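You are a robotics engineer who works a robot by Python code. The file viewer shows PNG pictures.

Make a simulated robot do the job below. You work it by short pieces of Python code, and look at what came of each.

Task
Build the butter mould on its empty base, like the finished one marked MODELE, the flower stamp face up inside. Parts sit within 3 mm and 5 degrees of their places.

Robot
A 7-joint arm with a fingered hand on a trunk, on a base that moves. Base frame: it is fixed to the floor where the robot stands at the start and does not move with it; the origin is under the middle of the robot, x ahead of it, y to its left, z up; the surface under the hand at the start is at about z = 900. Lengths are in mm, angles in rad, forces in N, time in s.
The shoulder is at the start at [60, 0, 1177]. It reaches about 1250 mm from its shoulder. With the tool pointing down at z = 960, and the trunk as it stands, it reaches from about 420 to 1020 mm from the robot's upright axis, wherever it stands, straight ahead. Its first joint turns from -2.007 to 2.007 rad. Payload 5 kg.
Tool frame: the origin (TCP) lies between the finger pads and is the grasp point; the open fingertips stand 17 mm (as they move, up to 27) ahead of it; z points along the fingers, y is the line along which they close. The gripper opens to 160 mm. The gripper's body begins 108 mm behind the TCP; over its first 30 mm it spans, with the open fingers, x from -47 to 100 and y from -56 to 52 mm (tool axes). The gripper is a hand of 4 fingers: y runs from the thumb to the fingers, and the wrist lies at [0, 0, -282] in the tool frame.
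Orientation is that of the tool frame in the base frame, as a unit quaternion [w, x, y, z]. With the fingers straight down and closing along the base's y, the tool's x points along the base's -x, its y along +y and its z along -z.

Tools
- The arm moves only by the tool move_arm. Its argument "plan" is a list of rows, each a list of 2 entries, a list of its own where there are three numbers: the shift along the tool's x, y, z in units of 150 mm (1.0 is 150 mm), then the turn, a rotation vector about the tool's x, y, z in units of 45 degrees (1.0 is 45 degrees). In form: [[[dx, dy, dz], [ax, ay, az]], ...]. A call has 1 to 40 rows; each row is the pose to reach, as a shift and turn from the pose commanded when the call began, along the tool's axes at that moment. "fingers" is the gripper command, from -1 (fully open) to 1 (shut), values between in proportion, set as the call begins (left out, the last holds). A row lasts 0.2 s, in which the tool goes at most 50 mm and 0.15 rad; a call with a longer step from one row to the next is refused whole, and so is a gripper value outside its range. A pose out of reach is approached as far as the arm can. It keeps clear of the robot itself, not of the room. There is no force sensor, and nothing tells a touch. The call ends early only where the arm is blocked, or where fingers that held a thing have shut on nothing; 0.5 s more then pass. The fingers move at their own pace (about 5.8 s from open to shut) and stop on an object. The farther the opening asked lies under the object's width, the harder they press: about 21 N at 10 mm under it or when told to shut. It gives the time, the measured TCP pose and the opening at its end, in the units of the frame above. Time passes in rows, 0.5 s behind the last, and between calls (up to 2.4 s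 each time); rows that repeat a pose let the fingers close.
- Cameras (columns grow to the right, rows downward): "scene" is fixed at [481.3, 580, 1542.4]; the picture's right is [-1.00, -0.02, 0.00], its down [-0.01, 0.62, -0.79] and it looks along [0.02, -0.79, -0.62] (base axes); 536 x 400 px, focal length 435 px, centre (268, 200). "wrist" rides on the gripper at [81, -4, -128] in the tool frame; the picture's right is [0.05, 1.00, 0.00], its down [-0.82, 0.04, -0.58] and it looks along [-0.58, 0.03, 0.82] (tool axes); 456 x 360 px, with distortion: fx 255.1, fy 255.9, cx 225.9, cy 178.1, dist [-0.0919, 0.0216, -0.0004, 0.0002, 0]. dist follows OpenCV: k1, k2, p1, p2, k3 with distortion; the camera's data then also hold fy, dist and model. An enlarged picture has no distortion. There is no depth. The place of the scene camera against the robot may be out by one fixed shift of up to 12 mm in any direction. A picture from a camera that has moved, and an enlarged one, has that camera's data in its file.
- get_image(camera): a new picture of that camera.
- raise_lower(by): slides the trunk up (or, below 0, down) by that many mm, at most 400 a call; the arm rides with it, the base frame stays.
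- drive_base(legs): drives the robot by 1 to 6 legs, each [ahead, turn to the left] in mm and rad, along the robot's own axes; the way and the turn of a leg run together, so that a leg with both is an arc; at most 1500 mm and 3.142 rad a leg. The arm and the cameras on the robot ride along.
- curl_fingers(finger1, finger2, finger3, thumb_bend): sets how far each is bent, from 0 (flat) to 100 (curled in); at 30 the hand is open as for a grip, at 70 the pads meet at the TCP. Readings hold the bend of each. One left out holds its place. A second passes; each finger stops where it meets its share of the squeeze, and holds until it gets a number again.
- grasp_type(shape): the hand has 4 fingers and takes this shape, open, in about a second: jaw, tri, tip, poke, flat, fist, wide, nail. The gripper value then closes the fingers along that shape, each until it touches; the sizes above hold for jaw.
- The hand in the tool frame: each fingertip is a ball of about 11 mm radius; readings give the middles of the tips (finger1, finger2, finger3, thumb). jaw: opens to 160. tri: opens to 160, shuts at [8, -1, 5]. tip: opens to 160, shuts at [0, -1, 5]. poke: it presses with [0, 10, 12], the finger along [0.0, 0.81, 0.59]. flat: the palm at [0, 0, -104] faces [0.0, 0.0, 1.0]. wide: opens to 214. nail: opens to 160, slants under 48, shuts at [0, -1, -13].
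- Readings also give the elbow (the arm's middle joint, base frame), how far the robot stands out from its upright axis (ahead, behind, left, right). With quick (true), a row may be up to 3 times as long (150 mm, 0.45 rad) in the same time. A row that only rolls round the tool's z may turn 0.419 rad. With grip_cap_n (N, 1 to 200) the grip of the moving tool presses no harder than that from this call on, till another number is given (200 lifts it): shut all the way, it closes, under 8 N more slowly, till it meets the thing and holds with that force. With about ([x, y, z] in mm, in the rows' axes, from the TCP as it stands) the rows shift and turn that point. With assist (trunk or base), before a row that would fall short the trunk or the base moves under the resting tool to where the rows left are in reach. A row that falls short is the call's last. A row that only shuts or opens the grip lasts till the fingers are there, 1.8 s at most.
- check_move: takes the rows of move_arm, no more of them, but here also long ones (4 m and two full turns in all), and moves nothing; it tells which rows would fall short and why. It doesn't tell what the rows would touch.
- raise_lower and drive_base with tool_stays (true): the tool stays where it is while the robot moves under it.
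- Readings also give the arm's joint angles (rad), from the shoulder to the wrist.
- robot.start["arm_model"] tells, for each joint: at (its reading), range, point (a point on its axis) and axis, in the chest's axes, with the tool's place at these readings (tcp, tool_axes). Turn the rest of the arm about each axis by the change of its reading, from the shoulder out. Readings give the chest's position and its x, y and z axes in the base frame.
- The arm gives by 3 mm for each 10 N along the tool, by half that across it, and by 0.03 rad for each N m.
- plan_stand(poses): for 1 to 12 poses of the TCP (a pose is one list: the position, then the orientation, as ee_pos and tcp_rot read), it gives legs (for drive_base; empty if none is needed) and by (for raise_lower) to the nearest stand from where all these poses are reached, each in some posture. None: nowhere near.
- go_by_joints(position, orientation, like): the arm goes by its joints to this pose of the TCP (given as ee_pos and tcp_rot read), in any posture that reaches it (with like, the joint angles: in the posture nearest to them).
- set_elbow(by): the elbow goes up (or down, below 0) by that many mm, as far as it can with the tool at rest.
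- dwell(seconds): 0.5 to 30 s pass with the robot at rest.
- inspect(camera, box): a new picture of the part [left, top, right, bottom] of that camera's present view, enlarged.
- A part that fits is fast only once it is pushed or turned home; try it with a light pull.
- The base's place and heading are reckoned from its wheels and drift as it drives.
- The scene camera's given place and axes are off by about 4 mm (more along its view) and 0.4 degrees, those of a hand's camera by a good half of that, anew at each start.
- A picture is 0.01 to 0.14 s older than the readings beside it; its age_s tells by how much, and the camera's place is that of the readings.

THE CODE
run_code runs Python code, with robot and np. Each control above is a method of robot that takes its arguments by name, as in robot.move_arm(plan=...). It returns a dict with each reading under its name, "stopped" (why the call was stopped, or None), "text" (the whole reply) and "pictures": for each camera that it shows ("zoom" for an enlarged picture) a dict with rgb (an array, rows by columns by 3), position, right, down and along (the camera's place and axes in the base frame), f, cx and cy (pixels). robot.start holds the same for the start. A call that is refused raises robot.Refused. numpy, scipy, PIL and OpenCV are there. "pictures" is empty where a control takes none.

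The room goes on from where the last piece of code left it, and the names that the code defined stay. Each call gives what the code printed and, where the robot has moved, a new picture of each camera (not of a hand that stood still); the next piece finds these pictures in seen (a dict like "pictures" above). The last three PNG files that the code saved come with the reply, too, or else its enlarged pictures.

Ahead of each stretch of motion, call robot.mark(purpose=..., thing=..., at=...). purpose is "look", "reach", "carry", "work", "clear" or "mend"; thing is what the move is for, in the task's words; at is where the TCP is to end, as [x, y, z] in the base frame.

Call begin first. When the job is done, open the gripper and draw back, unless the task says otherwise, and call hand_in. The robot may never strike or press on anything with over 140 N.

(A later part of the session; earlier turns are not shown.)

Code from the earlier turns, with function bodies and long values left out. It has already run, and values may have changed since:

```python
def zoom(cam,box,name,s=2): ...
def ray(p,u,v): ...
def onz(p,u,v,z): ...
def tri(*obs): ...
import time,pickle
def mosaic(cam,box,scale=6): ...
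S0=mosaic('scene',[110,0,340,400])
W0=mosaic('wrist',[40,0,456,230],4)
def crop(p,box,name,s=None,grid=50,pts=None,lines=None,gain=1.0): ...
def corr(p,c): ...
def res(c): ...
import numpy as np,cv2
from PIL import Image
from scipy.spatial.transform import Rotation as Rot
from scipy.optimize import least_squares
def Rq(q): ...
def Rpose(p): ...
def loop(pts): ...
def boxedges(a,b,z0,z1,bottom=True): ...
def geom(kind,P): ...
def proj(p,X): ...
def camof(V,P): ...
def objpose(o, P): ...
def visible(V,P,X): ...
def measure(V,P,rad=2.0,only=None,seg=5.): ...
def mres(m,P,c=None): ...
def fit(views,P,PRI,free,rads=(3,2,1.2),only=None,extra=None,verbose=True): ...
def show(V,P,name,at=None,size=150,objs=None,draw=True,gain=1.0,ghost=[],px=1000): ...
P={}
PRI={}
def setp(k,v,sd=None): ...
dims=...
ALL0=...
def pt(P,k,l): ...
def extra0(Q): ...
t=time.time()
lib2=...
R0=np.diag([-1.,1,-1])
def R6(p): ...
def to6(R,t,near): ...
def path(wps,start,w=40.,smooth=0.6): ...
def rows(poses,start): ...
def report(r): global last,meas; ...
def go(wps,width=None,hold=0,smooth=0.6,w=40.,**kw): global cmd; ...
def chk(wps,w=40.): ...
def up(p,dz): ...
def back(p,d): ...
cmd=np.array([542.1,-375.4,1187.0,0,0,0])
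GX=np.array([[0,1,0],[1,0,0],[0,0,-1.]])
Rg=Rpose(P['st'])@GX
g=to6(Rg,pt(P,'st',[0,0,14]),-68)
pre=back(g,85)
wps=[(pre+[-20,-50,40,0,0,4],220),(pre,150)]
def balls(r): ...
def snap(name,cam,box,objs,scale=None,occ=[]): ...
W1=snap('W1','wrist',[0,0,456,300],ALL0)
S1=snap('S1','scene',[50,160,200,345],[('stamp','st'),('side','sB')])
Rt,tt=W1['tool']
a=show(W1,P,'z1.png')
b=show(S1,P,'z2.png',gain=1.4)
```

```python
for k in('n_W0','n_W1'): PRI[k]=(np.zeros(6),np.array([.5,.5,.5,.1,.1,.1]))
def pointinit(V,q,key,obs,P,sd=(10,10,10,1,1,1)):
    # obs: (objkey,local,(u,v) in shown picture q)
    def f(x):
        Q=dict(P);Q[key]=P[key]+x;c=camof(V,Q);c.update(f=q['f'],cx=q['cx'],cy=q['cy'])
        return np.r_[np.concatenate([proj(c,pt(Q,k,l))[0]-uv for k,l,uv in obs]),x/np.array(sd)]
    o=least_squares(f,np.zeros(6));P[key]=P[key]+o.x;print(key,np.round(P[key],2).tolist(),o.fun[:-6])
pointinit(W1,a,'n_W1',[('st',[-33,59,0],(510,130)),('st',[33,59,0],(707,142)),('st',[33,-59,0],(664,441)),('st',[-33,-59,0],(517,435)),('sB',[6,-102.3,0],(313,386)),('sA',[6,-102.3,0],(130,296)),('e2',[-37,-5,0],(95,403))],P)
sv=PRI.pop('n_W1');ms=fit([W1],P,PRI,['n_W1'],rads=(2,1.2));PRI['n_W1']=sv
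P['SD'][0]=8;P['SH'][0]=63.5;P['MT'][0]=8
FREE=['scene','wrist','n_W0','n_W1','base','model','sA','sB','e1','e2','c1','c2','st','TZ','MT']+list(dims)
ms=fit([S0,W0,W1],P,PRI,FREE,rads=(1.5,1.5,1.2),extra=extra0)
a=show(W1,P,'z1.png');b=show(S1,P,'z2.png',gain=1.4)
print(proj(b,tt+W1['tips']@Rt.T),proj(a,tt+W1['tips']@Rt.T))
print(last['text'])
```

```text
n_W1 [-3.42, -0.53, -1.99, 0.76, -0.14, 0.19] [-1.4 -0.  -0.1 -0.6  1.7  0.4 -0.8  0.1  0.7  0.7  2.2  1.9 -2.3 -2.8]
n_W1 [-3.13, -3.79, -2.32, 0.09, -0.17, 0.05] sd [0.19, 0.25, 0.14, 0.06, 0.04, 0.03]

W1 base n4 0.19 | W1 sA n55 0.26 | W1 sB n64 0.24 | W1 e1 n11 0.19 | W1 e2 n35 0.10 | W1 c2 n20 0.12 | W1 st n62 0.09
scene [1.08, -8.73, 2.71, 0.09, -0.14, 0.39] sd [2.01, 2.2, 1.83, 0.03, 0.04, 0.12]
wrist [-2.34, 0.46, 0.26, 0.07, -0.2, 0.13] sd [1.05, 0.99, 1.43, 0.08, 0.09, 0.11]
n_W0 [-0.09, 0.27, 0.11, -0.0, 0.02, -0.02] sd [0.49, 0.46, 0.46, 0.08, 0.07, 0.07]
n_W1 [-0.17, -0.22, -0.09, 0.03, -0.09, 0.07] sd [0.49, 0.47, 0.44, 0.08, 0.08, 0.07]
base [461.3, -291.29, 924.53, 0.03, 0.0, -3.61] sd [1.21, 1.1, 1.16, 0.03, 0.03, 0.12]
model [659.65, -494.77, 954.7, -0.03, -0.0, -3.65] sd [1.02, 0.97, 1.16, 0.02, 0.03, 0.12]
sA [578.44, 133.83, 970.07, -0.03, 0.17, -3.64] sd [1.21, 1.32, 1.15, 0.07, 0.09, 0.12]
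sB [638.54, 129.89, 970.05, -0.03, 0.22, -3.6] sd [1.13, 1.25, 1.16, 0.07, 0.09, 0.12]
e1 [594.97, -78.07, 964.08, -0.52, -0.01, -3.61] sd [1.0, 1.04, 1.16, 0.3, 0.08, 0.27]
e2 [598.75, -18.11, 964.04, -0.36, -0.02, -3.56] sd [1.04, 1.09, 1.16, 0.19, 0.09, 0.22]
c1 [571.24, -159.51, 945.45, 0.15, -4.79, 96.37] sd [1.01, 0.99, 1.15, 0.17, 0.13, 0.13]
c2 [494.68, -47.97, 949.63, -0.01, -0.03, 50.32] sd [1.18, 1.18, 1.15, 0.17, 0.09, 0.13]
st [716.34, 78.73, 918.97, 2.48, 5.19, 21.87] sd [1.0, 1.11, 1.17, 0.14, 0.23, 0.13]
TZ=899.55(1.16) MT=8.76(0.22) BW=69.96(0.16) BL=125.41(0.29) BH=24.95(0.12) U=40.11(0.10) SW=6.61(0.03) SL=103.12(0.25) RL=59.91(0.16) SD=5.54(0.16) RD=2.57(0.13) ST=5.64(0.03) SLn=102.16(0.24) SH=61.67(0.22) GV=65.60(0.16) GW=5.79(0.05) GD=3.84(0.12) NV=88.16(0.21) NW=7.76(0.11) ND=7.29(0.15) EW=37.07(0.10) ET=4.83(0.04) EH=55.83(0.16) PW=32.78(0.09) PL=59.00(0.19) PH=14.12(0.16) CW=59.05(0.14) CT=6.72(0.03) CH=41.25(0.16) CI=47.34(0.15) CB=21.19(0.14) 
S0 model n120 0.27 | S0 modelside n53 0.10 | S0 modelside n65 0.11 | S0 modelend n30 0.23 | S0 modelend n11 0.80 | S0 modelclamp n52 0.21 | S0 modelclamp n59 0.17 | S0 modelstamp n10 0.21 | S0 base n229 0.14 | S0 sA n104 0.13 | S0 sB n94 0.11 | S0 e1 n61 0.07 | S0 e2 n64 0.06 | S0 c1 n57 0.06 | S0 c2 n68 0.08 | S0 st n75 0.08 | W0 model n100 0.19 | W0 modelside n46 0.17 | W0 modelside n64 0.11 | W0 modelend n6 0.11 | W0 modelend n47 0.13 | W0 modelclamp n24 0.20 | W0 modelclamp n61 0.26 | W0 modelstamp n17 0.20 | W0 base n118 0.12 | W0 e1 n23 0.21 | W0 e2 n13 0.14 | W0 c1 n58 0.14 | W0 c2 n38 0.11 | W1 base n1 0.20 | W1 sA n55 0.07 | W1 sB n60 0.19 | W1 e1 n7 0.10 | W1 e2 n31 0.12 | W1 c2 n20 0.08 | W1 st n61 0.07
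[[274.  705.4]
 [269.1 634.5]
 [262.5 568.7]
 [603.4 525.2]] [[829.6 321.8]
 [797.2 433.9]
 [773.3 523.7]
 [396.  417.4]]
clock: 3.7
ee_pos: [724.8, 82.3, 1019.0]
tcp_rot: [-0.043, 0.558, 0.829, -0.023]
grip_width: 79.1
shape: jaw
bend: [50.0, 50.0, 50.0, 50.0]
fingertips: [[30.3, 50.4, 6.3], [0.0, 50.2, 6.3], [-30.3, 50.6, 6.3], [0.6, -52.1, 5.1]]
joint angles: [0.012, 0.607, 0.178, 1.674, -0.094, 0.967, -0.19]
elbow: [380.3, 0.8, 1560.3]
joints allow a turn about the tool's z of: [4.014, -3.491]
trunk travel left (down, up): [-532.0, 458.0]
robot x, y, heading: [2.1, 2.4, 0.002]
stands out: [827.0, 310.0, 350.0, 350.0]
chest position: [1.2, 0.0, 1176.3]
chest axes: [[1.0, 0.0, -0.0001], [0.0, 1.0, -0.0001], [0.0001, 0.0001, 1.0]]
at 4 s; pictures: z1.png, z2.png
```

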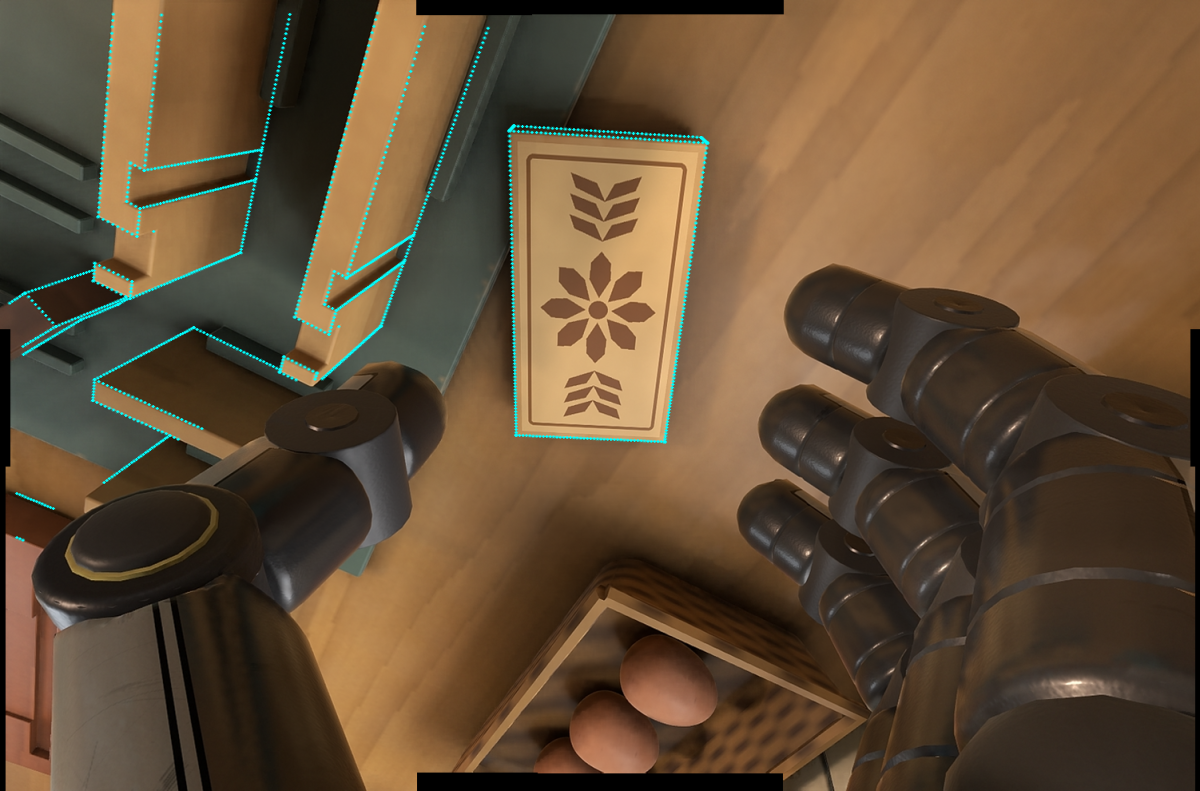

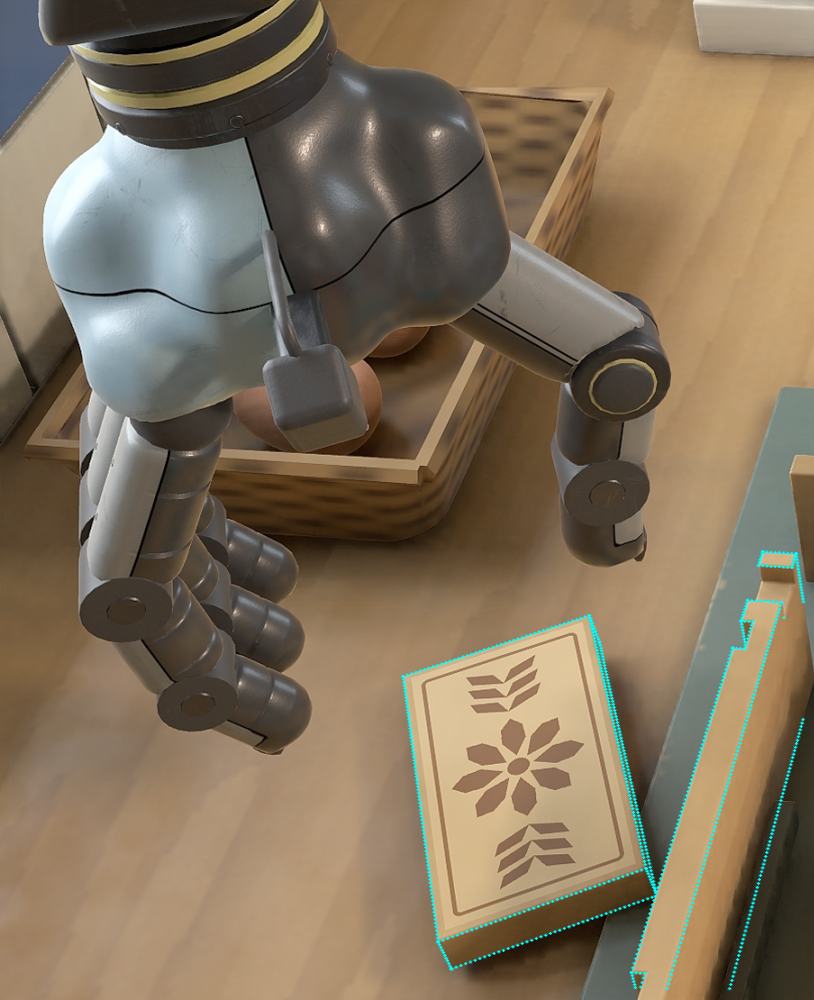

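```python
for n,pb,pa in [('thumb mid',(624,385),(143,533)),('thumb dist',(607,494),(331,416)),('f1 mid',(126,611),(1137,408)),('f1 dist',(197,705),(963,305))]:
    X,e=tri((b,)+pb,(a,)+pa);print(n,Rt.T@(X-tt),e)
def circ(q,C,r,col=(0,255,0)):
    d=C-q['position'];L=np.linalg.norm(d);d/=L;e1=np.cross(d,[0,0.3,1]);e1/=np.linalg.norm(e1);e2=np.cross(d,e1)
    th=np.linspace(0,2*np.pi,50)[:,None];X=C-d*r*r/L+r*np.sqrt(1-r*r/L/L)*(np.cos(th)*e1+np.sin(th)*e2)
    for u in proj(q,X): cv2.circle(q['rgb'],(int((u[0]-.5)*16),int((u[1]-.5)*16)),14,col,-1,cv2.LINE_AA,4)
def tipshow(V,name,**kw):
    q=show(V,P,name,**kw);R,t=V['tool']
    for C in t+V['tips']@R.T: circ(q,C,11)
    Image.fromarray(q['rgb']).save(name);return q
a=tipshow(W1,'z1.png',at=tt,size=80,gain=1.5);b=tipshow(S1,'z2.png',at=tt,size=80,gain=1.5)
c=show(S0,P,'z3.png',at=pt(P,'base',[0,-80,0]),size=55,gain=1.5,draw=False)
```

```text
thumb mid [ 16.2 -71.4 -57.7] [0.1 0.1]
thumb dist [ 15.  -56.9 -19. ] [0. 0.]
f1 mid [ 43.3  69.9 -55.3] [0.4 0.4]
f1 dist [ 43.1  65.5 -15.1] [0.2 0.2]
at 4 s; pictures: z1.png, z2.png, z3.png
```

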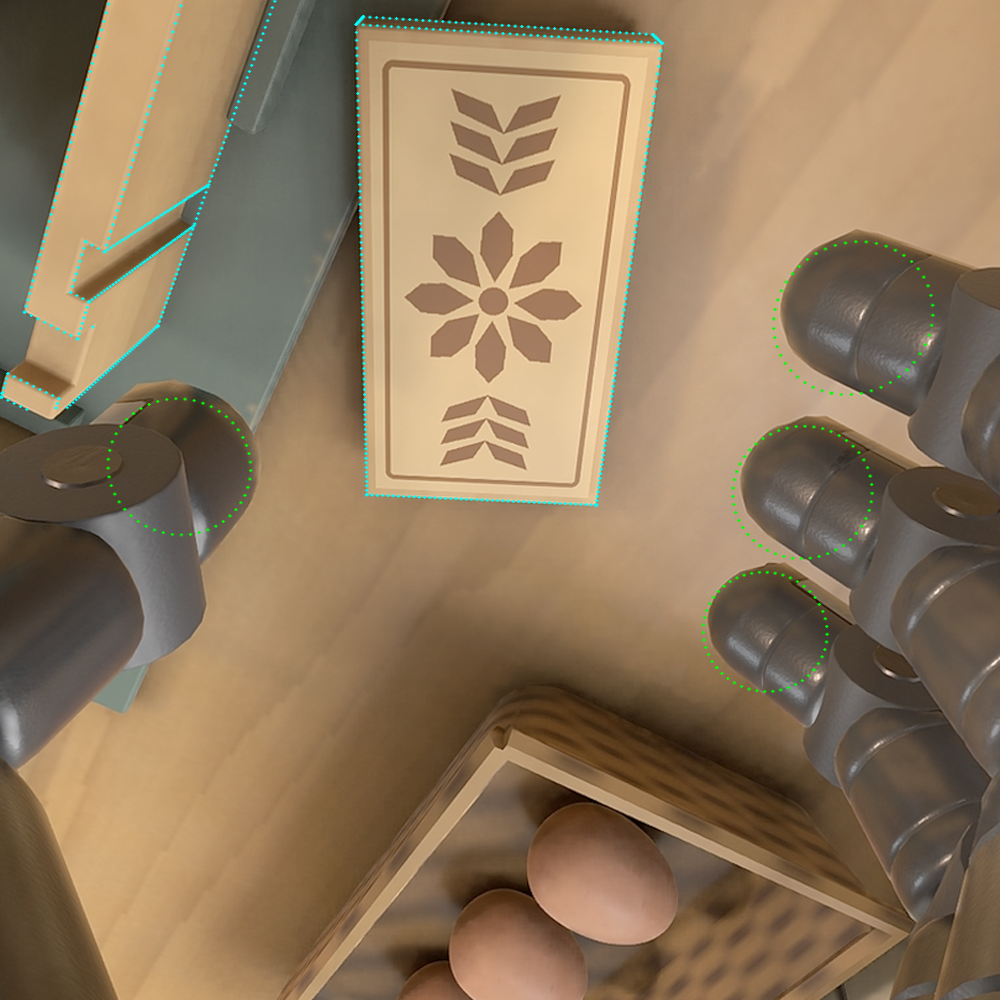

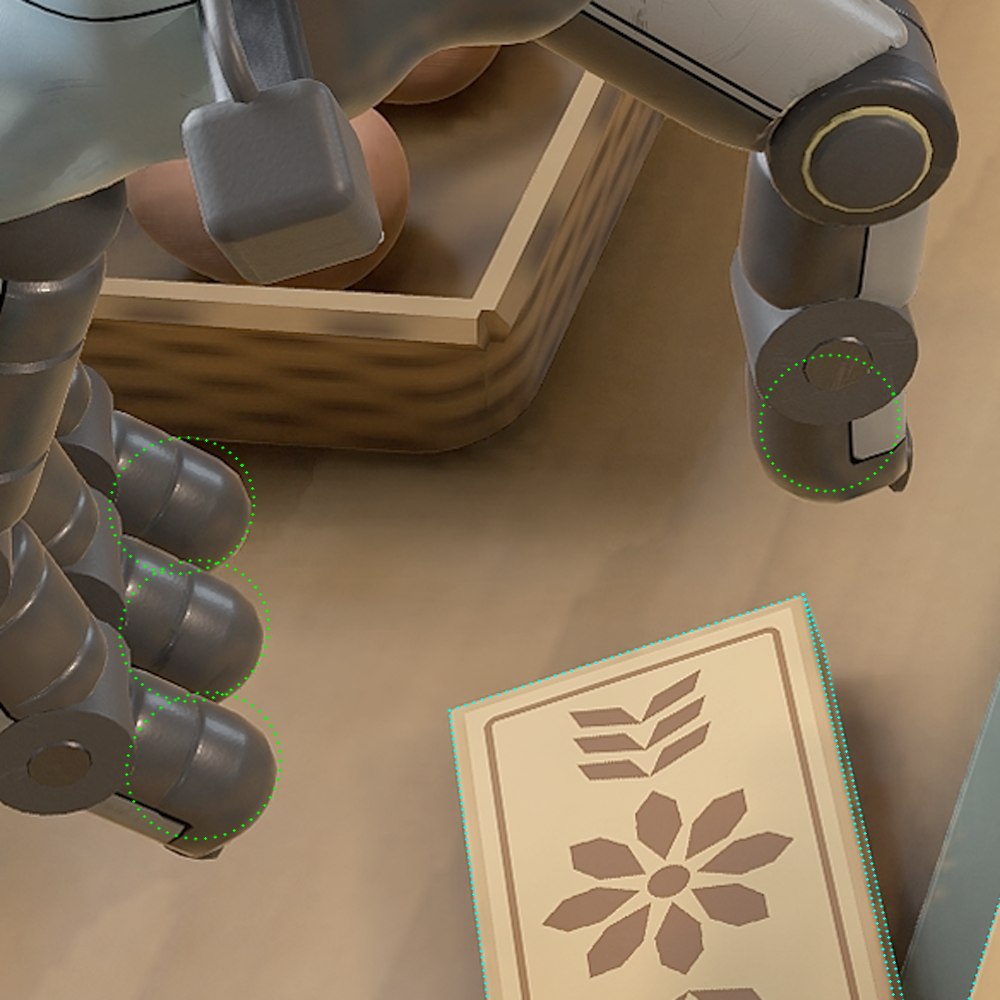

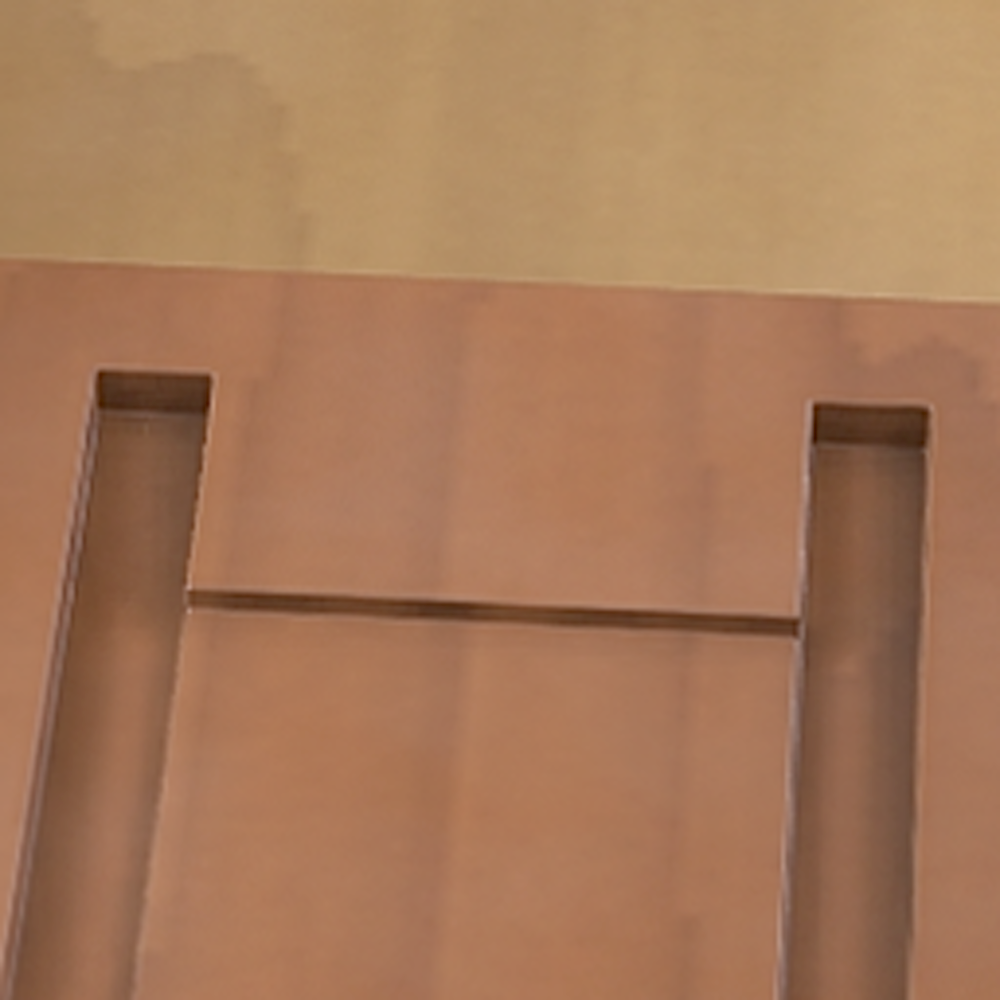

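```python
r=robot.get_image(camera='wrist');print(r['text']);print({k:v for k,v in r['pictures']['wrist'].items() if k!='rgb'})
print(W1['position'],seen['wrist']['position'],last['pictures'].keys(), [p['position'] for p in last['pictures'].values()])
AM=robot.start['arm_model']
def fk(r):
    R=np.eye(3);t=np.zeros(3)
    for q,q0,p,ax in zip(r['joint angles'],AM['at'],AM['point'],AM['axis']):
        Ri=Rot.from_rotvec(np.array(ax)*(q-q0)).as_matrix();p=np.array(p);t=t+R@(p-Ri@p);R=R@Ri
    C=np.array(r['chest axes']).T
    return to6(C@R@np.array(AM['tool_axes']).T,C@(R@AM['tcp']+t)+r['chest position'],cmd[5])
print(np.round(fk(last)-cmd,2).tolist(),fk(robot.start))
```

```text
taken
{'position': array([ 703.7,  155.3, 1150.1]), 'right': array([ 0.9,  0.4, -0.1]), 'down': array([ 0.4, -0.7,  0.5]), 'along': array([ 0.2, -0.5, -0.8]), 'f': 255.1, 'cx': 225.9, 'cy': 178.1, 'fy': 255.9, 'dist': array([-0.1,  0. , -0. ,  0. ,  0. ]), 'model': 'radial', 'age_s': 0.03}
[ 703.7  155.3 1150.1] [ 703.7  155.3 1150.1] dict_keys([]) []
[1.49, 2.11, 0.65, 0.15, -0.02, 0.11] [ 543.4 -374.8 1187.5    0.    -0.    -0. ]
at 4 s; pictures: none, as the robot has not moved
```

```python
def Rx(d): return Rot.from_euler('x',d,degrees=True).as_matrix()
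def Ry(d): return Rot.from_euler('y',d,degrees=True).as_matrix()
def Rz(d): return Rot.from_euler('z',d,degrees=True).as_matrix()
Rg=Rpose(P['st'])@GX@Rx(-1.1)
g=to6(Rg,pt(P,'st',[0,0,3.4]),-68)
print(g,[Rpose(P['st']).T@(g[:3]+Rg@np.array(t)-P['st'][:3]) for t in[(0,43.5,6.3),(0,-45.5,5.1)]],g[:3]+Rg@[-30,49,6.3])
off=np.array([.9,.6,1.2,0,0,0])
r=go([(g-off,70)],width=76)
```

```text
[716.7  78.7 922.3   0.8   4.7 -68.3] [array([43.6,  0. , -2.1]), array([-45.4,   0. ,  -2.6])] [772.6  69.1 911.3]
10 rows
t 6.2 stopped None 
 cmd [715.78, 78.11, 921.15, 0.78, 4.71, -68.27] 
 meas-cmd [-0.08, -0.31, 1.65, -0.36, -0.01, -0.04] 
 w 76.1 [51.0, 51.0, 51.0, 51.0] [[30.1, 49.1, 6.2], [0.3, 48.5, 6.6], [-29.6, 48.4, 6.3], [0.6, -49.2, 4.5]] 
 q [0.002, 0.709, 0.154, 1.744, -0.115, 0.778, -0.173]
at 6 s; pictures: scene, wrist
```

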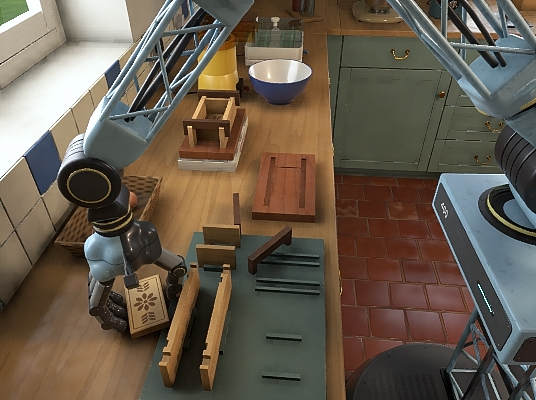

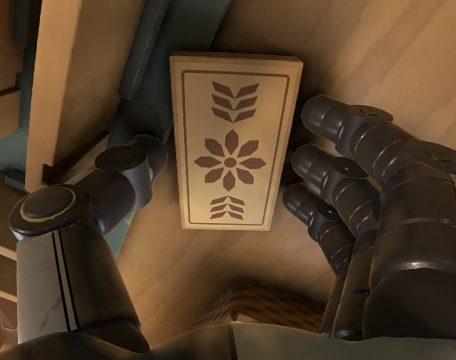

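```python
def balls(r):
    R=Rq(r['tcp_rot']);t=np.array(r['ee_pos']);out=[]
    for i,tip in enumerate(r['fingertips']):
        tip=np.array(tip);o=abs(tip[1])-51
        if i<3: ch=[tip,tip+[0,15-.15*o,-21],np.array([tip[0],70+.45*o,-55]),np.array([tip[0],42,-104])];rr=[12,14.5,15.5,17]
        else: ch=[tip,tip+[0,-5+.2*o,-24],np.array([0,-71.4-.45*o,-57]),np.array([0,-30,-104])];rr=[14,17,19,19]
        for j in range(3):
            for s in np.linspace(0,1,6): out.append((t+R@(ch[j]*(1-s)+ch[j+1]*s),rr[j]*(1-s)+rr[j+1]*s))
        for j in(1,2):
            for dx in(-6,6): out.append((t+R@(ch[j]+[dx,0,0]),rr[j]))
    for z in(-140,-160,-200,-240,-280): out.append((t+R@np.array([0,0,z]),62))
    out.append((t+R@np.array([95,-4,-146]),20))
    return out
W2=snap('W2','wrist',[0,0,330,260],[('stamp','st'),('side','sB')])
S2=snap('S2','scene',[85,240,200,345],[('stamp','st')])
FREE+=['n_W2']
ms=fit([S0,W0,W1,W2],P,PRI,FREE,rads=(2,1.2),extra=extra0)
a=tipshow(W2,'z1.png',gain=1.5);b=tipshow(S2,'z2.png',gain=1.5)
Rt,tt=W2['tool'];print((tt+W2['tips']@Rt.T-P['st'][:3])@Rpose(P['st']),Rt.T@(W2['position']-tt))
```

```text
scene [3.74, -13.86, 0.0, 0.1, -0.13, 0.38] sd [1.86, 1.8, 1.68, 0.03, 0.04, 0.11]
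wrist [-2.07, 1.31, 3.19, 0.06, -0.24, 0.11] sd [1.01, 0.94, 1.23, 0.07, 0.09, 0.1]
n_W0 [0.08, 0.46, -0.02, -0.01, 0.07, 0.01] sd [0.49, 0.46, 0.46, 0.07, 0.07, 0.06]
n_W1 [-0.27, 0.52, -1.06, -0.06, -0.07, 0.04] sd [0.33, 0.33, 0.28, 0.07, 0.07, 0.06]
base [463.86, -291.16, 925.29, 0.03, 0.0, -3.62] sd [0.99, 1.05, 1.14, 0.03, 0.03, 0.12]
model [661.01, -493.47, 955.21, -0.03, -0.01, -3.66] sd [0.91, 0.83, 1.16, 0.02, 0.03, 0.12]
sA [580.39, 131.41, 970.64, -0.04, 0.17, -3.65] sd [1.06, 1.14, 1.15, 0.07, 0.09, 0.12]
sB [640.09, 127.57, 970.78, -0.02, 0.15, -3.6] sd [1.01, 1.07, 1.15, 0.07, 0.08, 0.12]
e1 [596.75, -79.12, 964.74, -0.51, -0.03, -3.56] sd [0.84, 0.95, 1.15, 0.32, 0.09, 0.27]
e2 [600.56, -19.63, 964.63, -0.5, -0.02, -3.54] sd [0.88, 0.98, 1.15, 0.19, 0.09, 0.22]
c1 [573.19, -160.2, 946.1, 0.15, -4.8, 96.36] sd [0.84, 0.91, 1.14, 0.17, 0.13, 0.13]
c2 [497.1, -49.34, 950.27, -0.0, -0.04, 50.3] sd [0.98, 1.09, 1.14, 0.18, 0.09, 0.13]
st [717.44, 76.65, 919.87, 2.5, 5.15, 21.85] sd [0.89, 0.93, 1.15, 0.13, 0.2, 0.12]
n_W2 [-0.01, -0.3, 0.46, 0.02, -0.02, -0.0] sd [0.27, 0.27, 0.26, 0.05, 0.05, 0.05]
TZ=900.47(1.14) MT=8.78(0.21) BW=69.55(0.13) BL=124.65(0.22) BH=24.81(0.12) U=39.87(0.08) SW=6.58(0.03) SL=102.47(0.20) RL=59.55(0.13) SD=5.57(0.16) RD=2.58(0.12) ST=5.61(0.02) SLn=101.56(0.19) SH=61.39(0.19) GV=65.21(0.12) GW=5.78(0.05) GD=3.80(0.12) NV=87.62(0.16) NW=7.73(0.11) ND=7.25(0.15) EW=36.85(0.09) ET=4.81(0.04) EH=55.52(0.14) PW=32.56(0.08) PL=58.64(0.16) PH=14.09(0.15) CW=58.70(0.12) CT=6.68(0.03) CH=40.97(0.14) CI=47.05(0.13) CB=21.06(0.14) 
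S0 model n120 0.26 | S0 modelside n54 0.10 | S0 modelside n65 0.11 | S0 modelend n30 0.21 | S0 modelend n11 0.80 | S0 modelclamp n52 0.21 | S0 modelclamp n59 0.17 | S0 modelstamp n10 0.20 | S0 base n229 0.14 | S0 sA n104 0.12 | S0 sB n94 0.12 | S0 e1 n61 0.08 | S0 e2 n66 0.06 | S0 c1 n57 0.06 | S0 c2 n68 0.07 | S0 st n75 0.09 | W0 model n100 0.18 | W0 modelside n47 0.16 | W0 modelside n66 0.10 | W0 modelend n9 0.12 | W0 modelend n47 0.13 | W0 modelclamp n23 0.21 | W0 modelclamp n61 0.26 | W0 modelstamp n17 0.16 | W0 base n118 0.11 | W0 e1 n13 0.22 | W0 e2 n12 0.11 | W0 c1 n55 0.15 | W0 c2 n38 0.11 | W1 sA n55 0.09 | W1 sB n58 0.17 | W1 e2 n29 0.12 | W1 c2 n20 0.10 | W1 st n61 0.03 | W2 st n62 0.04 | W2 sB n32 0.14
[[ 47.8  31.9  -2.8]
 [ 47.2   2.1  -3.1]
 [ 47.  -27.8  -2.6]
 [-50.6   2.4  -2.6]] [  81.6   -2.9 -130.9]
at 6 s; pictures: z1.png, z2.png
```

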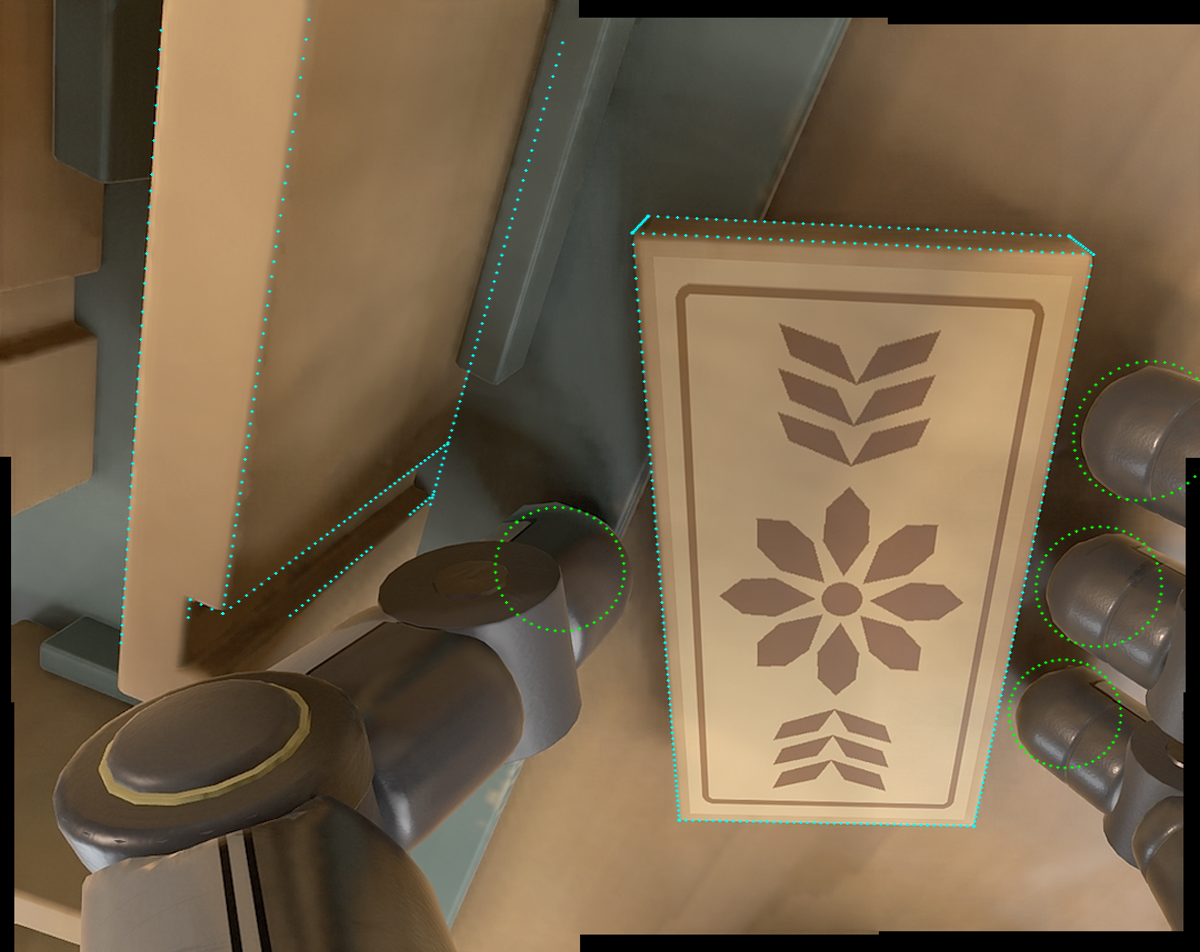

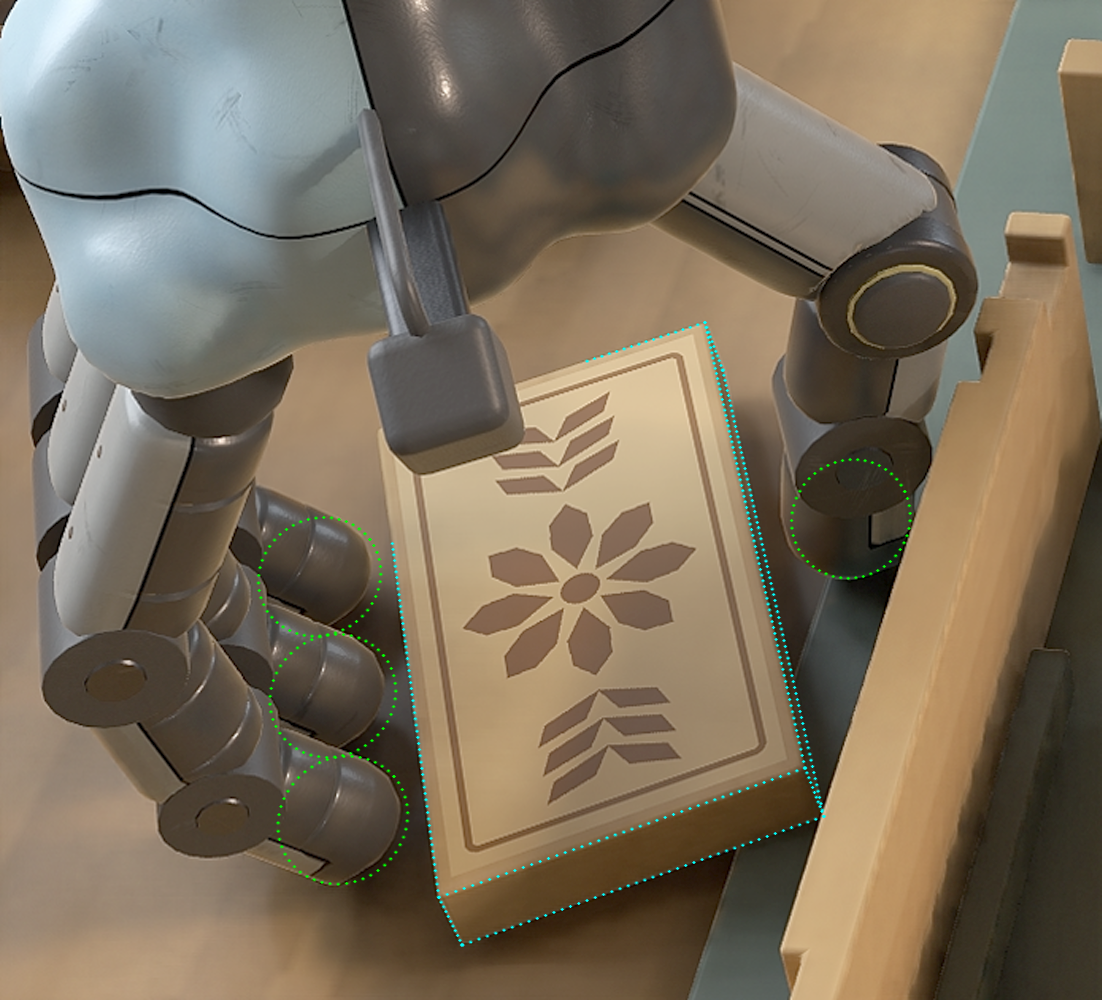

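```python
WV=[W0,W1,W2];W0['tool']=(R0,np.array(robot.start['ee_pos']))
MR=Rot.from_matrix([V['tool'][0].T@np.array([V[k] for k in('right','down','along')]).T for V in WV]).mean().as_matrix();MP=np.array([81,-4,-128.])
def fixcam(V):
    R,t=V['tool'];A=np.array([V[k] for k in('right','down','along')]).T
    V['raw']=(A.copy(),V['position'].copy())
    print(V['name'],'cam vs tool',np.round(Rot.from_matrix(A@(R@MR).T).as_rotvec(degrees=True),2).tolist(),V['position']-t-R@MP)
    A=Rot.from_matrix([A,R@MR]).mean().as_matrix()
    V['position']=.85*(t+A@MR.T@MP)+.15*V['position'];V.update(right=A[:,0],down=A[:,1],along=A[:,2])
    setp('n_'+V['name'],np.zeros(6),[.6,.6,.6,.12,.12,.12])
for V in WV: fixcam(V)
def snap(name,cam,box,objs,scale=None,occ=[]):
    V=mosaic(cam,box,scale or (6 if cam=='scene' else 3));V.update(name=name,objs=list(objs),occ=list(occ),balls=balls(last),tool=(Rq(last['tcp_rot']),np.array(last['ee_pos'])),cmd=cmd.copy(),tips=np.array(last['fingertips']))
    if cam=='wrist': fixcam(V)
    return V
ms=fit([S0,W0,W1,W2],P,PRI,FREE,rads=(3,2,1.2),extra=extra0)
Rt,tt=W2['tool'];print((tt+W2['tips']@Rt.T-P['st'][:3])@Rpose(P['st']),np.round(fk(last)-cmd,2).tolist())
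r=go([],width=52,hold=3,grip_cap_n=12)
```

```text
W0 cam vs tool [0.04, -0.05, -0.02] [ 0.2 -0.7  1. ]
W1 cam vs tool [-0.01, 0.03, 0.12] [ 0.5  0.7 -0.3]
W2 cam vs tool [0.05, 0.02, -0.1] [1.  1.  2.8]
scene [1.27, -11.12, 1.15, 0.1, -0.15, 0.38] sd [1.96, 2.04, 1.78, 0.03, 0.04, 0.12]
wrist [-2.26, 0.31, 0.66, 0.04, -0.21, 0.14] sd [1.05, 0.99, 1.33, 0.08, 0.09, 0.11]
n_W0 [-0.13, 0.55, -0.05, -0.03, 0.04, 0.0] sd [0.58, 0.54, 0.54, 0.08, 0.08, 0.07]
n_W1 [-0.43, -0.17, 0.22, 0.02, -0.05, 0.03] sd [0.45, 0.44, 0.4, 0.08, 0.08, 0.08]
base [461.52, -290.85, 924.83, 0.03, -0.0, -3.62] sd [1.15, 1.11, 1.15, 0.03, 0.03, 0.12]
model [659.2, -493.74, 954.89, -0.03, -0.01, -3.66] sd [1.02, 0.96, 1.16, 0.02, 0.03, 0.12]
sA [578.35, 132.86, 970.26, -0.04, 0.16, -3.65] sd [1.17, 1.25, 1.15, 0.07, 0.09, 0.12]
sB [638.24, 128.94, 970.31, -0.03, 0.13, -3.6] sd [1.1, 1.19, 1.15, 0.07, 0.08, 0.12]
e1 [594.82, -78.41, 964.24, -0.46, 0.0, -3.6] sd [0.97, 1.02, 1.16, 0.31, 0.08, 0.27]
e2 [598.58, -18.66, 964.17, -0.42, -0.03, -3.55] sd [1.0, 1.06, 1.16, 0.19, 0.09, 0.22]
c1 [571.13, -159.52, 945.68, 0.15, -4.79, 96.36] sd [0.97, 0.98, 1.15, 0.17, 0.13, 0.13]
c2 [494.83, -48.33, 949.87, 0.0, -0.03, 50.3] sd [1.12, 1.16, 1.15, 0.17, 0.09, 0.13]
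st [715.87, 77.82, 919.21, 2.5, 5.13, 21.84] sd [0.98, 1.05, 1.16, 0.13, 0.2, 0.13]
n_W2 [0.2, -0.32, -0.11, 0.03, -0.09, 0.04] sd [0.45, 0.46, 0.43, 0.09, 0.1, 0.09]
TZ=899.89(1.15) MT=8.76(0.21) BW=69.74(0.15) BL=125.01(0.27) BH=24.88(0.12) U=39.98(0.09) SW=6.59(0.03) SL=102.80(0.23) RL=59.72(0.15) SD=5.59(0.16) RD=2.57(0.12) ST=5.62(0.02) SLn=101.84(0.22) SH=61.57(0.21) GV=65.40(0.15) GW=5.81(0.05) GD=3.82(0.12) NV=87.88(0.19) NW=7.73(0.11) ND=7.26(0.15) EW=36.96(0.10) ET=4.83(0.04) EH=55.66(0.16) PW=32.67(0.09) PL=58.86(0.17) PH=14.07(0.15) CW=58.86(0.13) CT=6.70(0.03) CH=41.13(0.15) CI=47.19(0.14) CB=21.11(0.14) 
S0 model n120 0.26 | S0 modelside n54 0.10 | S0 modelside n65 0.11 | S0 modelend n30 0.21 | S0 modelend n11 0.81 | S0 modelclamp n52 0.20 | S0 modelclamp n59 0.17 | S0 modelstamp n10 0.21 | S0 base n229 0.14 | S0 sA n104 0.12 | S0 sB n94 0.11 | S0 e1 n61 0.07 | S0 e2 n65 0.06 | S0 c1 n57 0.07 | S0 c2 n68 0.08 | S0 st n75 0.09 | W0 model n99 0.19 | W0 modelside n47 0.16 | W0 modelside n66 0.09 | W0 modelend n7 0.12 | W0 modelend n47 0.14 | W0 modelclamp n24 0.20 | W0 modelclamp n61 0.26 | W0 modelstamp n17 0.16 | W0 base n118 0.12 | W0 e1 n23 0.19 | W0 e2 n13 0.39 | W0 c1 n59 0.13 | W0 c2 n38 0.11 | W1 base n1 0.26 | W1 sA n55 0.08 | W1 sB n60 0.18 | W1 e1 n7 0.10 | W1 e2 n30 0.11 | W1 c2 n20 0.09 | W1 st n61 0.07 | W2 st n62 0.04 | W2 sB n35 0.19
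[[ 48.7  30.2  -2. ]
 [ 48.1   0.4  -2.3]
 [ 48.  -29.5  -1.8]
 [-49.6   0.8  -1.7]] [1.99, 0.68, 0.64, -0.23, -0.02, -0.1]
3 rows
t 7.7 stopped None 
 cmd [715.78, 78.11, 921.15, 0.78, 4.71, -68.27] 
 meas-cmd [-0.38, -0.51, 2.85, 0.06, 0.4, -0.1] 
 w 62.3 [55.0, 55.0, 55.0, 54.0] [[30.5, 40.8, 5.8], [0.0, 41.1, 6.0], [-29.9, 40.6, 6.4], [0.5, -44.3, 4.7]] 
 q [0.007, 0.71, 0.157, 1.742, -0.11, 0.785, -0.178]
at 8 s; pictures: scene, wrist
```

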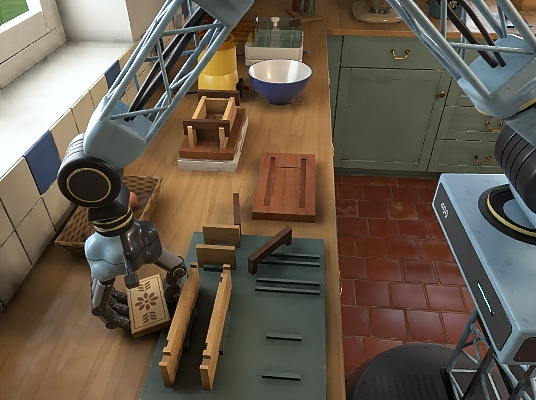

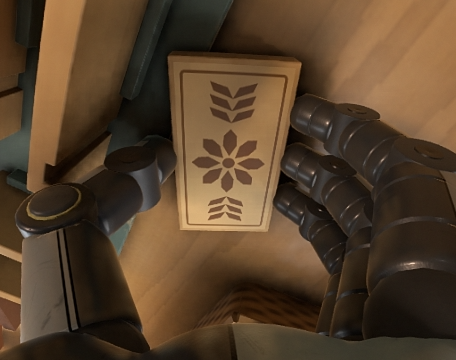

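```python
def pose6(R,t): e=Rot.from_matrix(R).as_euler('ZYX',degrees=True);return np.r_[t,e[::-1]]
def toolof(V):
    # tool pose consistent with fitted wrist view
    c=camof(V,P);A=np.array([c[k] for k in('right','down','along')]).T;w=P['wrist']
    R=A@Rot.from_rotvec(np.radians(w[3:])).as_matrix().T@MR.T
    return R,c['position']-R@(MP+MR@w[:3])
def inhand(V,key):
    R,t=toolof(V);return R.T@Rpose(P[key]),R.T@(P[key][:3]-t)
setp('st3',P['st'],[3,3,3,3,3,3])
W3=snap('W3','wrist',[100,20,330,260],[('stamp','st3')])
S3=snap('S3','scene',[100,265,189,345],[('stamp','st3')])
ms=fit([S3,W3],P,PRI,['st3','n_W3'],rads=(3,2,1.2))
Rt,tt=toolof(W3);print((tt+W3['tips']@Rt.T-P['st3'][:3])@Rpose(P['st3']))
a=tipshow(W3,'z1.png',gain=1.5,px=700);b=tipshow(S3,'z2.png',gain=1.5,px=700)
```

```text
W3 cam vs tool [-0.13, -0.01, -0.07] [-0.   1.1 -0.1]
st3 [714.06, 77.22, 919.55, 2.33, 5.72, 21.58] sd [0.19, 0.37, 0.47, 0.13, 0.28, 0.11]
n_W3 [-0.24, -0.75, 0.35, 0.1, -0.0, -0.02] sd [0.3, 0.32, 0.56, 0.1, 0.1, 0.1]

S3 st3 n46 0.11 | W3 st3 n50 0.06
[[ 41.5  31.5  -1. ]
 [ 41.9   1.   -1.4]
 [ 41.5 -28.9  -2. ]
 [-43.5   1.2  -2. ]]
at 8 s; pictures: z1.png, z2.png
```

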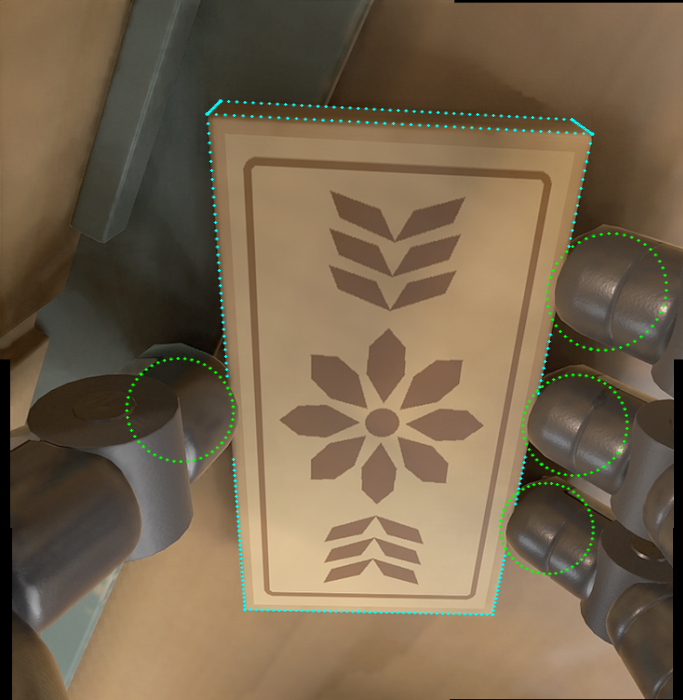

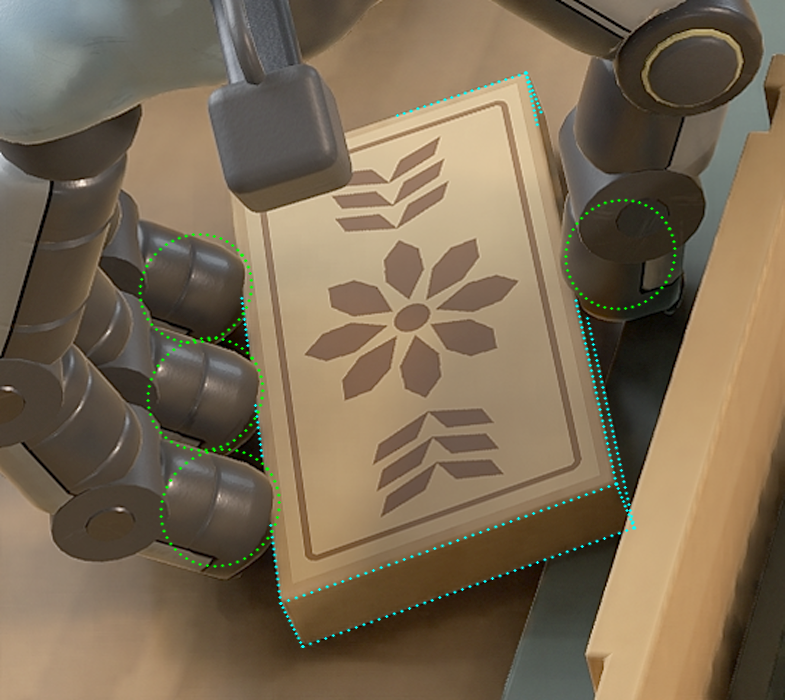

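```python
def toolfor(Ro,to,H,near):
    R=Ro@H[0].T;return to6(R,to-R@H[1],near)
H=inhand(W3,'st3');print(pose6(GX@H[0],H[1]))
Ro,to=objpose(('stamp','base',0),P)
tg=toolfor(Ro,to,H,-93);print(tg)
off=np.array([0.2,0,1.3,0,0,0])
robot.mark(purpose='carry',thing='flower stamp',at=tg[:3].tolist())
p1=back(cmd,20);p2=back(cmd,100);p2[3:5]*=.6
r=go([(p1,50),(p2,140),(up(tg,75)+[25,35,0,0,0,0],200),(up(tg,16)-off,90)])
```

```text
[-0.8 -0.8  3.7 -0.4  1.2 -0.2]
[ 462.3 -290.1  940.     0.3   -1.3  -93.4]
23 rows
t 12.6 stopped None 
 cmd [462.09, -290.09, 954.72, 0.33, -1.25, -93.44] 
 meas-cmd [0.11, 0.89, 0.88, -0.2, 0.12, 0.03] 
 w 61.8 [55.0, 55.0, 55.0, 54.0] [[30.5, 40.8, 5.8], [0.0, 41.1, 6.0], [-29.9, 40.6, 6.4], [0.5, -44.3, 4.7]] 
 q [0.611, 0.396, -0.023, 2.244, 0.047, 0.487, -0.614]
at 13 s; pictures: scene, wrist
```

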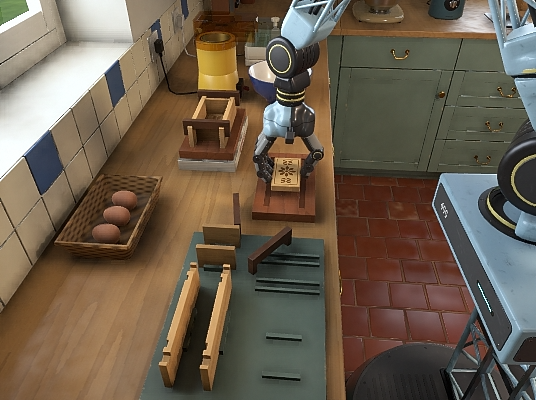

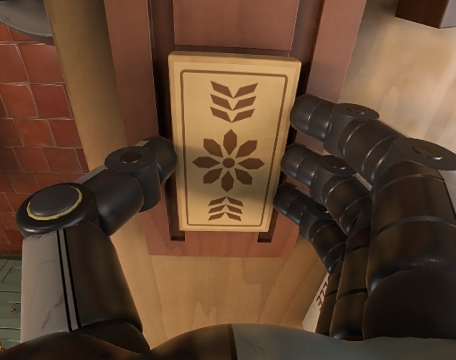

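```python
def heldinit(key,H,sd=(3,3,3,3,3,3)):
    R,t=Rq(last['tcp_rot']),np.array(last['ee_pos']);setp(key,pose6(R@H[0],t+R@H[1]),sd)
def rel(key,nom):
    Ro,to=objpose(nom,P);Rb=Rpose(P[nom[1]])
    d=np.r_[Rb.T@(P[key][:3]-to),Rot.from_matrix(Rb.T@Rpose(P[key])@Ro.T@Rb).as_rotvec(degrees=True)]
    print('REL',key,np.round(d,2).tolist());return d
heldinit('st4',H)
ob=[('stamp','st4'),('base','base')]
W4=snap('W4','wrist',[90,0,380,275],ob);S4=snap('S4','scene',[243,145,332,225],ob)
ms=fit([S4,W4],P,PRI,['st4','n_W4'],rads=(3,2,1.2))
d=rel('st4',('stamp','base',0))
FREE+=['n_W4','st4'];VIEWS=[S0,W0,W1,W2,S4,W4]
ms=fit(VIEWS,P,PRI,FREE,rads=(1.2,1.0),extra=extra0)
d=rel('st4',('stamp','base',0));H=inhand(W4,'st4');print(pose6(GX@H[0],H[1]))
a=tipshow(W4,'z1.png',gain=1.5);b=tipshow(S4,'z2.png',gain=1.5)
```

```text
W4 cam vs tool [0.05, 0.09, 0.03] [ 0.9 -2.   0.1]
st4 [461.36, -291.4, 951.38, -0.81, 0.51, -3.65] sd [0.09, 0.11, 0.11, 0.07, 0.22, 0.1]
n_W4 [-0.35, 0.57, 1.07, -0.06, 0.07, 0.04] sd [0.27, 0.23, 0.13, 0.07, 0.08, 0.06]

S4 st4 n55 0.18 | S4 base n130 0.12 | W4 st4 n52 0.04 | W4 base n55 0.13
REL st4 [-0.13, -0.55, 15.05, -0.84, 0.51, -0.02]
scene [2.57, -12.04, 0.39, 0.09, -0.13, 0.35] sd [1.25, 1.2, 1.41, 0.03, 0.04, 0.08]
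wrist [-1.92, 0.84, 1.3, 0.05, -0.19, 0.17] sd [0.61, 0.75, 1.02, 0.07, 0.08, 0.08]
n_W0 [-0.02, 0.54, 0.06, -0.01, -0.01, -0.01] sd [0.57, 0.52, 0.47, 0.08, 0.07, 0.07]
n_W1 [-0.41, -0.12, 0.03, 0.04, -0.08, 0.02] sd [0.44, 0.43, 0.37, 0.08, 0.08, 0.07]
base [462.29, -290.57, 925.01, 0.03, 0.0, -3.64] sd [0.63, 0.63, 1.06, 0.02, 0.03, 0.08]
model [659.61, -493.28, 955.01, -0.03, -0.01, -3.69] sd [0.68, 0.66, 1.08, 0.02, 0.03, 0.08]
sA [579.16, 132.51, 970.36, -0.03, 0.18, -3.68] sd [0.72, 0.74, 1.08, 0.07, 0.08, 0.08]
sB [638.96, 128.56, 970.4, -0.03, 0.14, -3.63] sd [0.7, 0.73, 1.08, 0.07, 0.08, 0.08]
e1 [595.47, -78.38, 964.41, -0.51, -0.01, -3.62] sd [0.6, 0.66, 1.08, 0.31, 0.09, 0.25]
e2 [599.29, -18.74, 964.34, -0.36, -0.02, -3.59] sd [0.62, 0.66, 1.08, 0.19, 0.09, 0.21]
c1 [571.81, -159.47, 945.81, 0.15, -4.83, 96.33] sd [0.58, 0.6, 1.07, 0.17, 0.13, 0.09]
c2 [495.67, -48.4, 950.01, -0.01, -0.02, 50.27] sd [0.63, 0.66, 1.07, 0.17, 0.09, 0.1]
st [716.48, 77.39, 919.18, 2.55, 5.15, 21.81] sd [0.68, 0.69, 1.08, 0.13, 0.2, 0.09]
n_W2 [0.19, -0.27, -0.36, 0.04, -0.1, 0.03] sd [0.44, 0.44, 0.35, 0.09, 0.1, 0.08]
n_W4 [-0.06, -0.02, 0.38, -0.04, 0.09, 0.04] sd [0.54, 0.48, 0.43, 0.09, 0.09, 0.08]
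st4 [462.09, -291.27, 951.36, -0.8, 0.55, -3.71] sd [0.63, 0.63, 1.07, 0.1, 0.22, 0.12]
TZ=900.03(1.06) MT=8.85(0.21) BW=69.63(0.09) BL=124.85(0.17) BH=24.94(0.10) U=39.94(0.06) SW=6.59(0.03) SL=102.66(0.16) RL=59.62(0.11) SD=5.55(0.14) RD=2.49(0.12) ST=5.62(0.02) SLn=101.70(0.15) SH=61.44(0.16) GV=65.32(0.10) GW=5.80(0.05) GD=3.81(0.12) NV=87.75(0.13) NW=7.73(0.11) ND=7.29(0.15) EW=36.90(0.07) ET=4.81(0.04) EH=55.56(0.12) PW=32.68(0.06) PL=58.86(0.13) PH=13.84(0.12) CW=58.79(0.09) CT=6.69(0.03) CH=41.07(0.14) CI=47.13(0.12) CB=21.09(0.14) 
S0 model n119 0.25 | S0 modelside n53 0.10 | S0 modelside n64 0.11 | S0 modelend n30 0.22 | S0 modelend n11 0.77 | S0 modelclamp n52 0.21 | S0 modelclamp n59 0.18 | S0 modelstamp n10 0.28 | S0 base n228 0.12 | S0 sA n104 0.12 | S0 sB n94 0.12 | S0 e1 n61 0.07 | S0 e2 n64 0.06 | S0 c1 n57 0.07 | S0 c2 n68 0.07 | S0 st n75 0.06 | W0 model n100 0.21 | W0 modelside n47 0.17 | W0 modelside n66 0.10 | W0 modelend n10 0.15 | W0 modelend n47 0.13 | W0 modelclamp n23 0.25 | W0 modelclamp n61 0.24 | W0 modelstamp n17 0.14 | W0 base n118 0.12 | W0 e1 n19 0.21 | W0 e2 n13 0.15 | W0 c1 n56 0.14 | W0 c2 n38 0.11 | W1 base n1 0.24 | W1 sA n55 0.09 | W1 sB n59 0.18 | W1 e1 n3 0.10 | W1 e2 n29 0.12 | W1 c2 n20 0.08 | W1 st n60 0.07 | W2 st n62 0.05 | W2 sB n35 0.19 | S4 st4 n57 0.11 | S4 base n131 0.11 | W4 st4 n51 0.05 | W4 base n56 0.11
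REL st4 [-0.15, -0.69, 15.01, -0.83, 0.55, -0.07]
[-1.5 -0.4  4.  -1.   1.7 -0.3]
at 13 s; pictures: z1.png, z2.png
```

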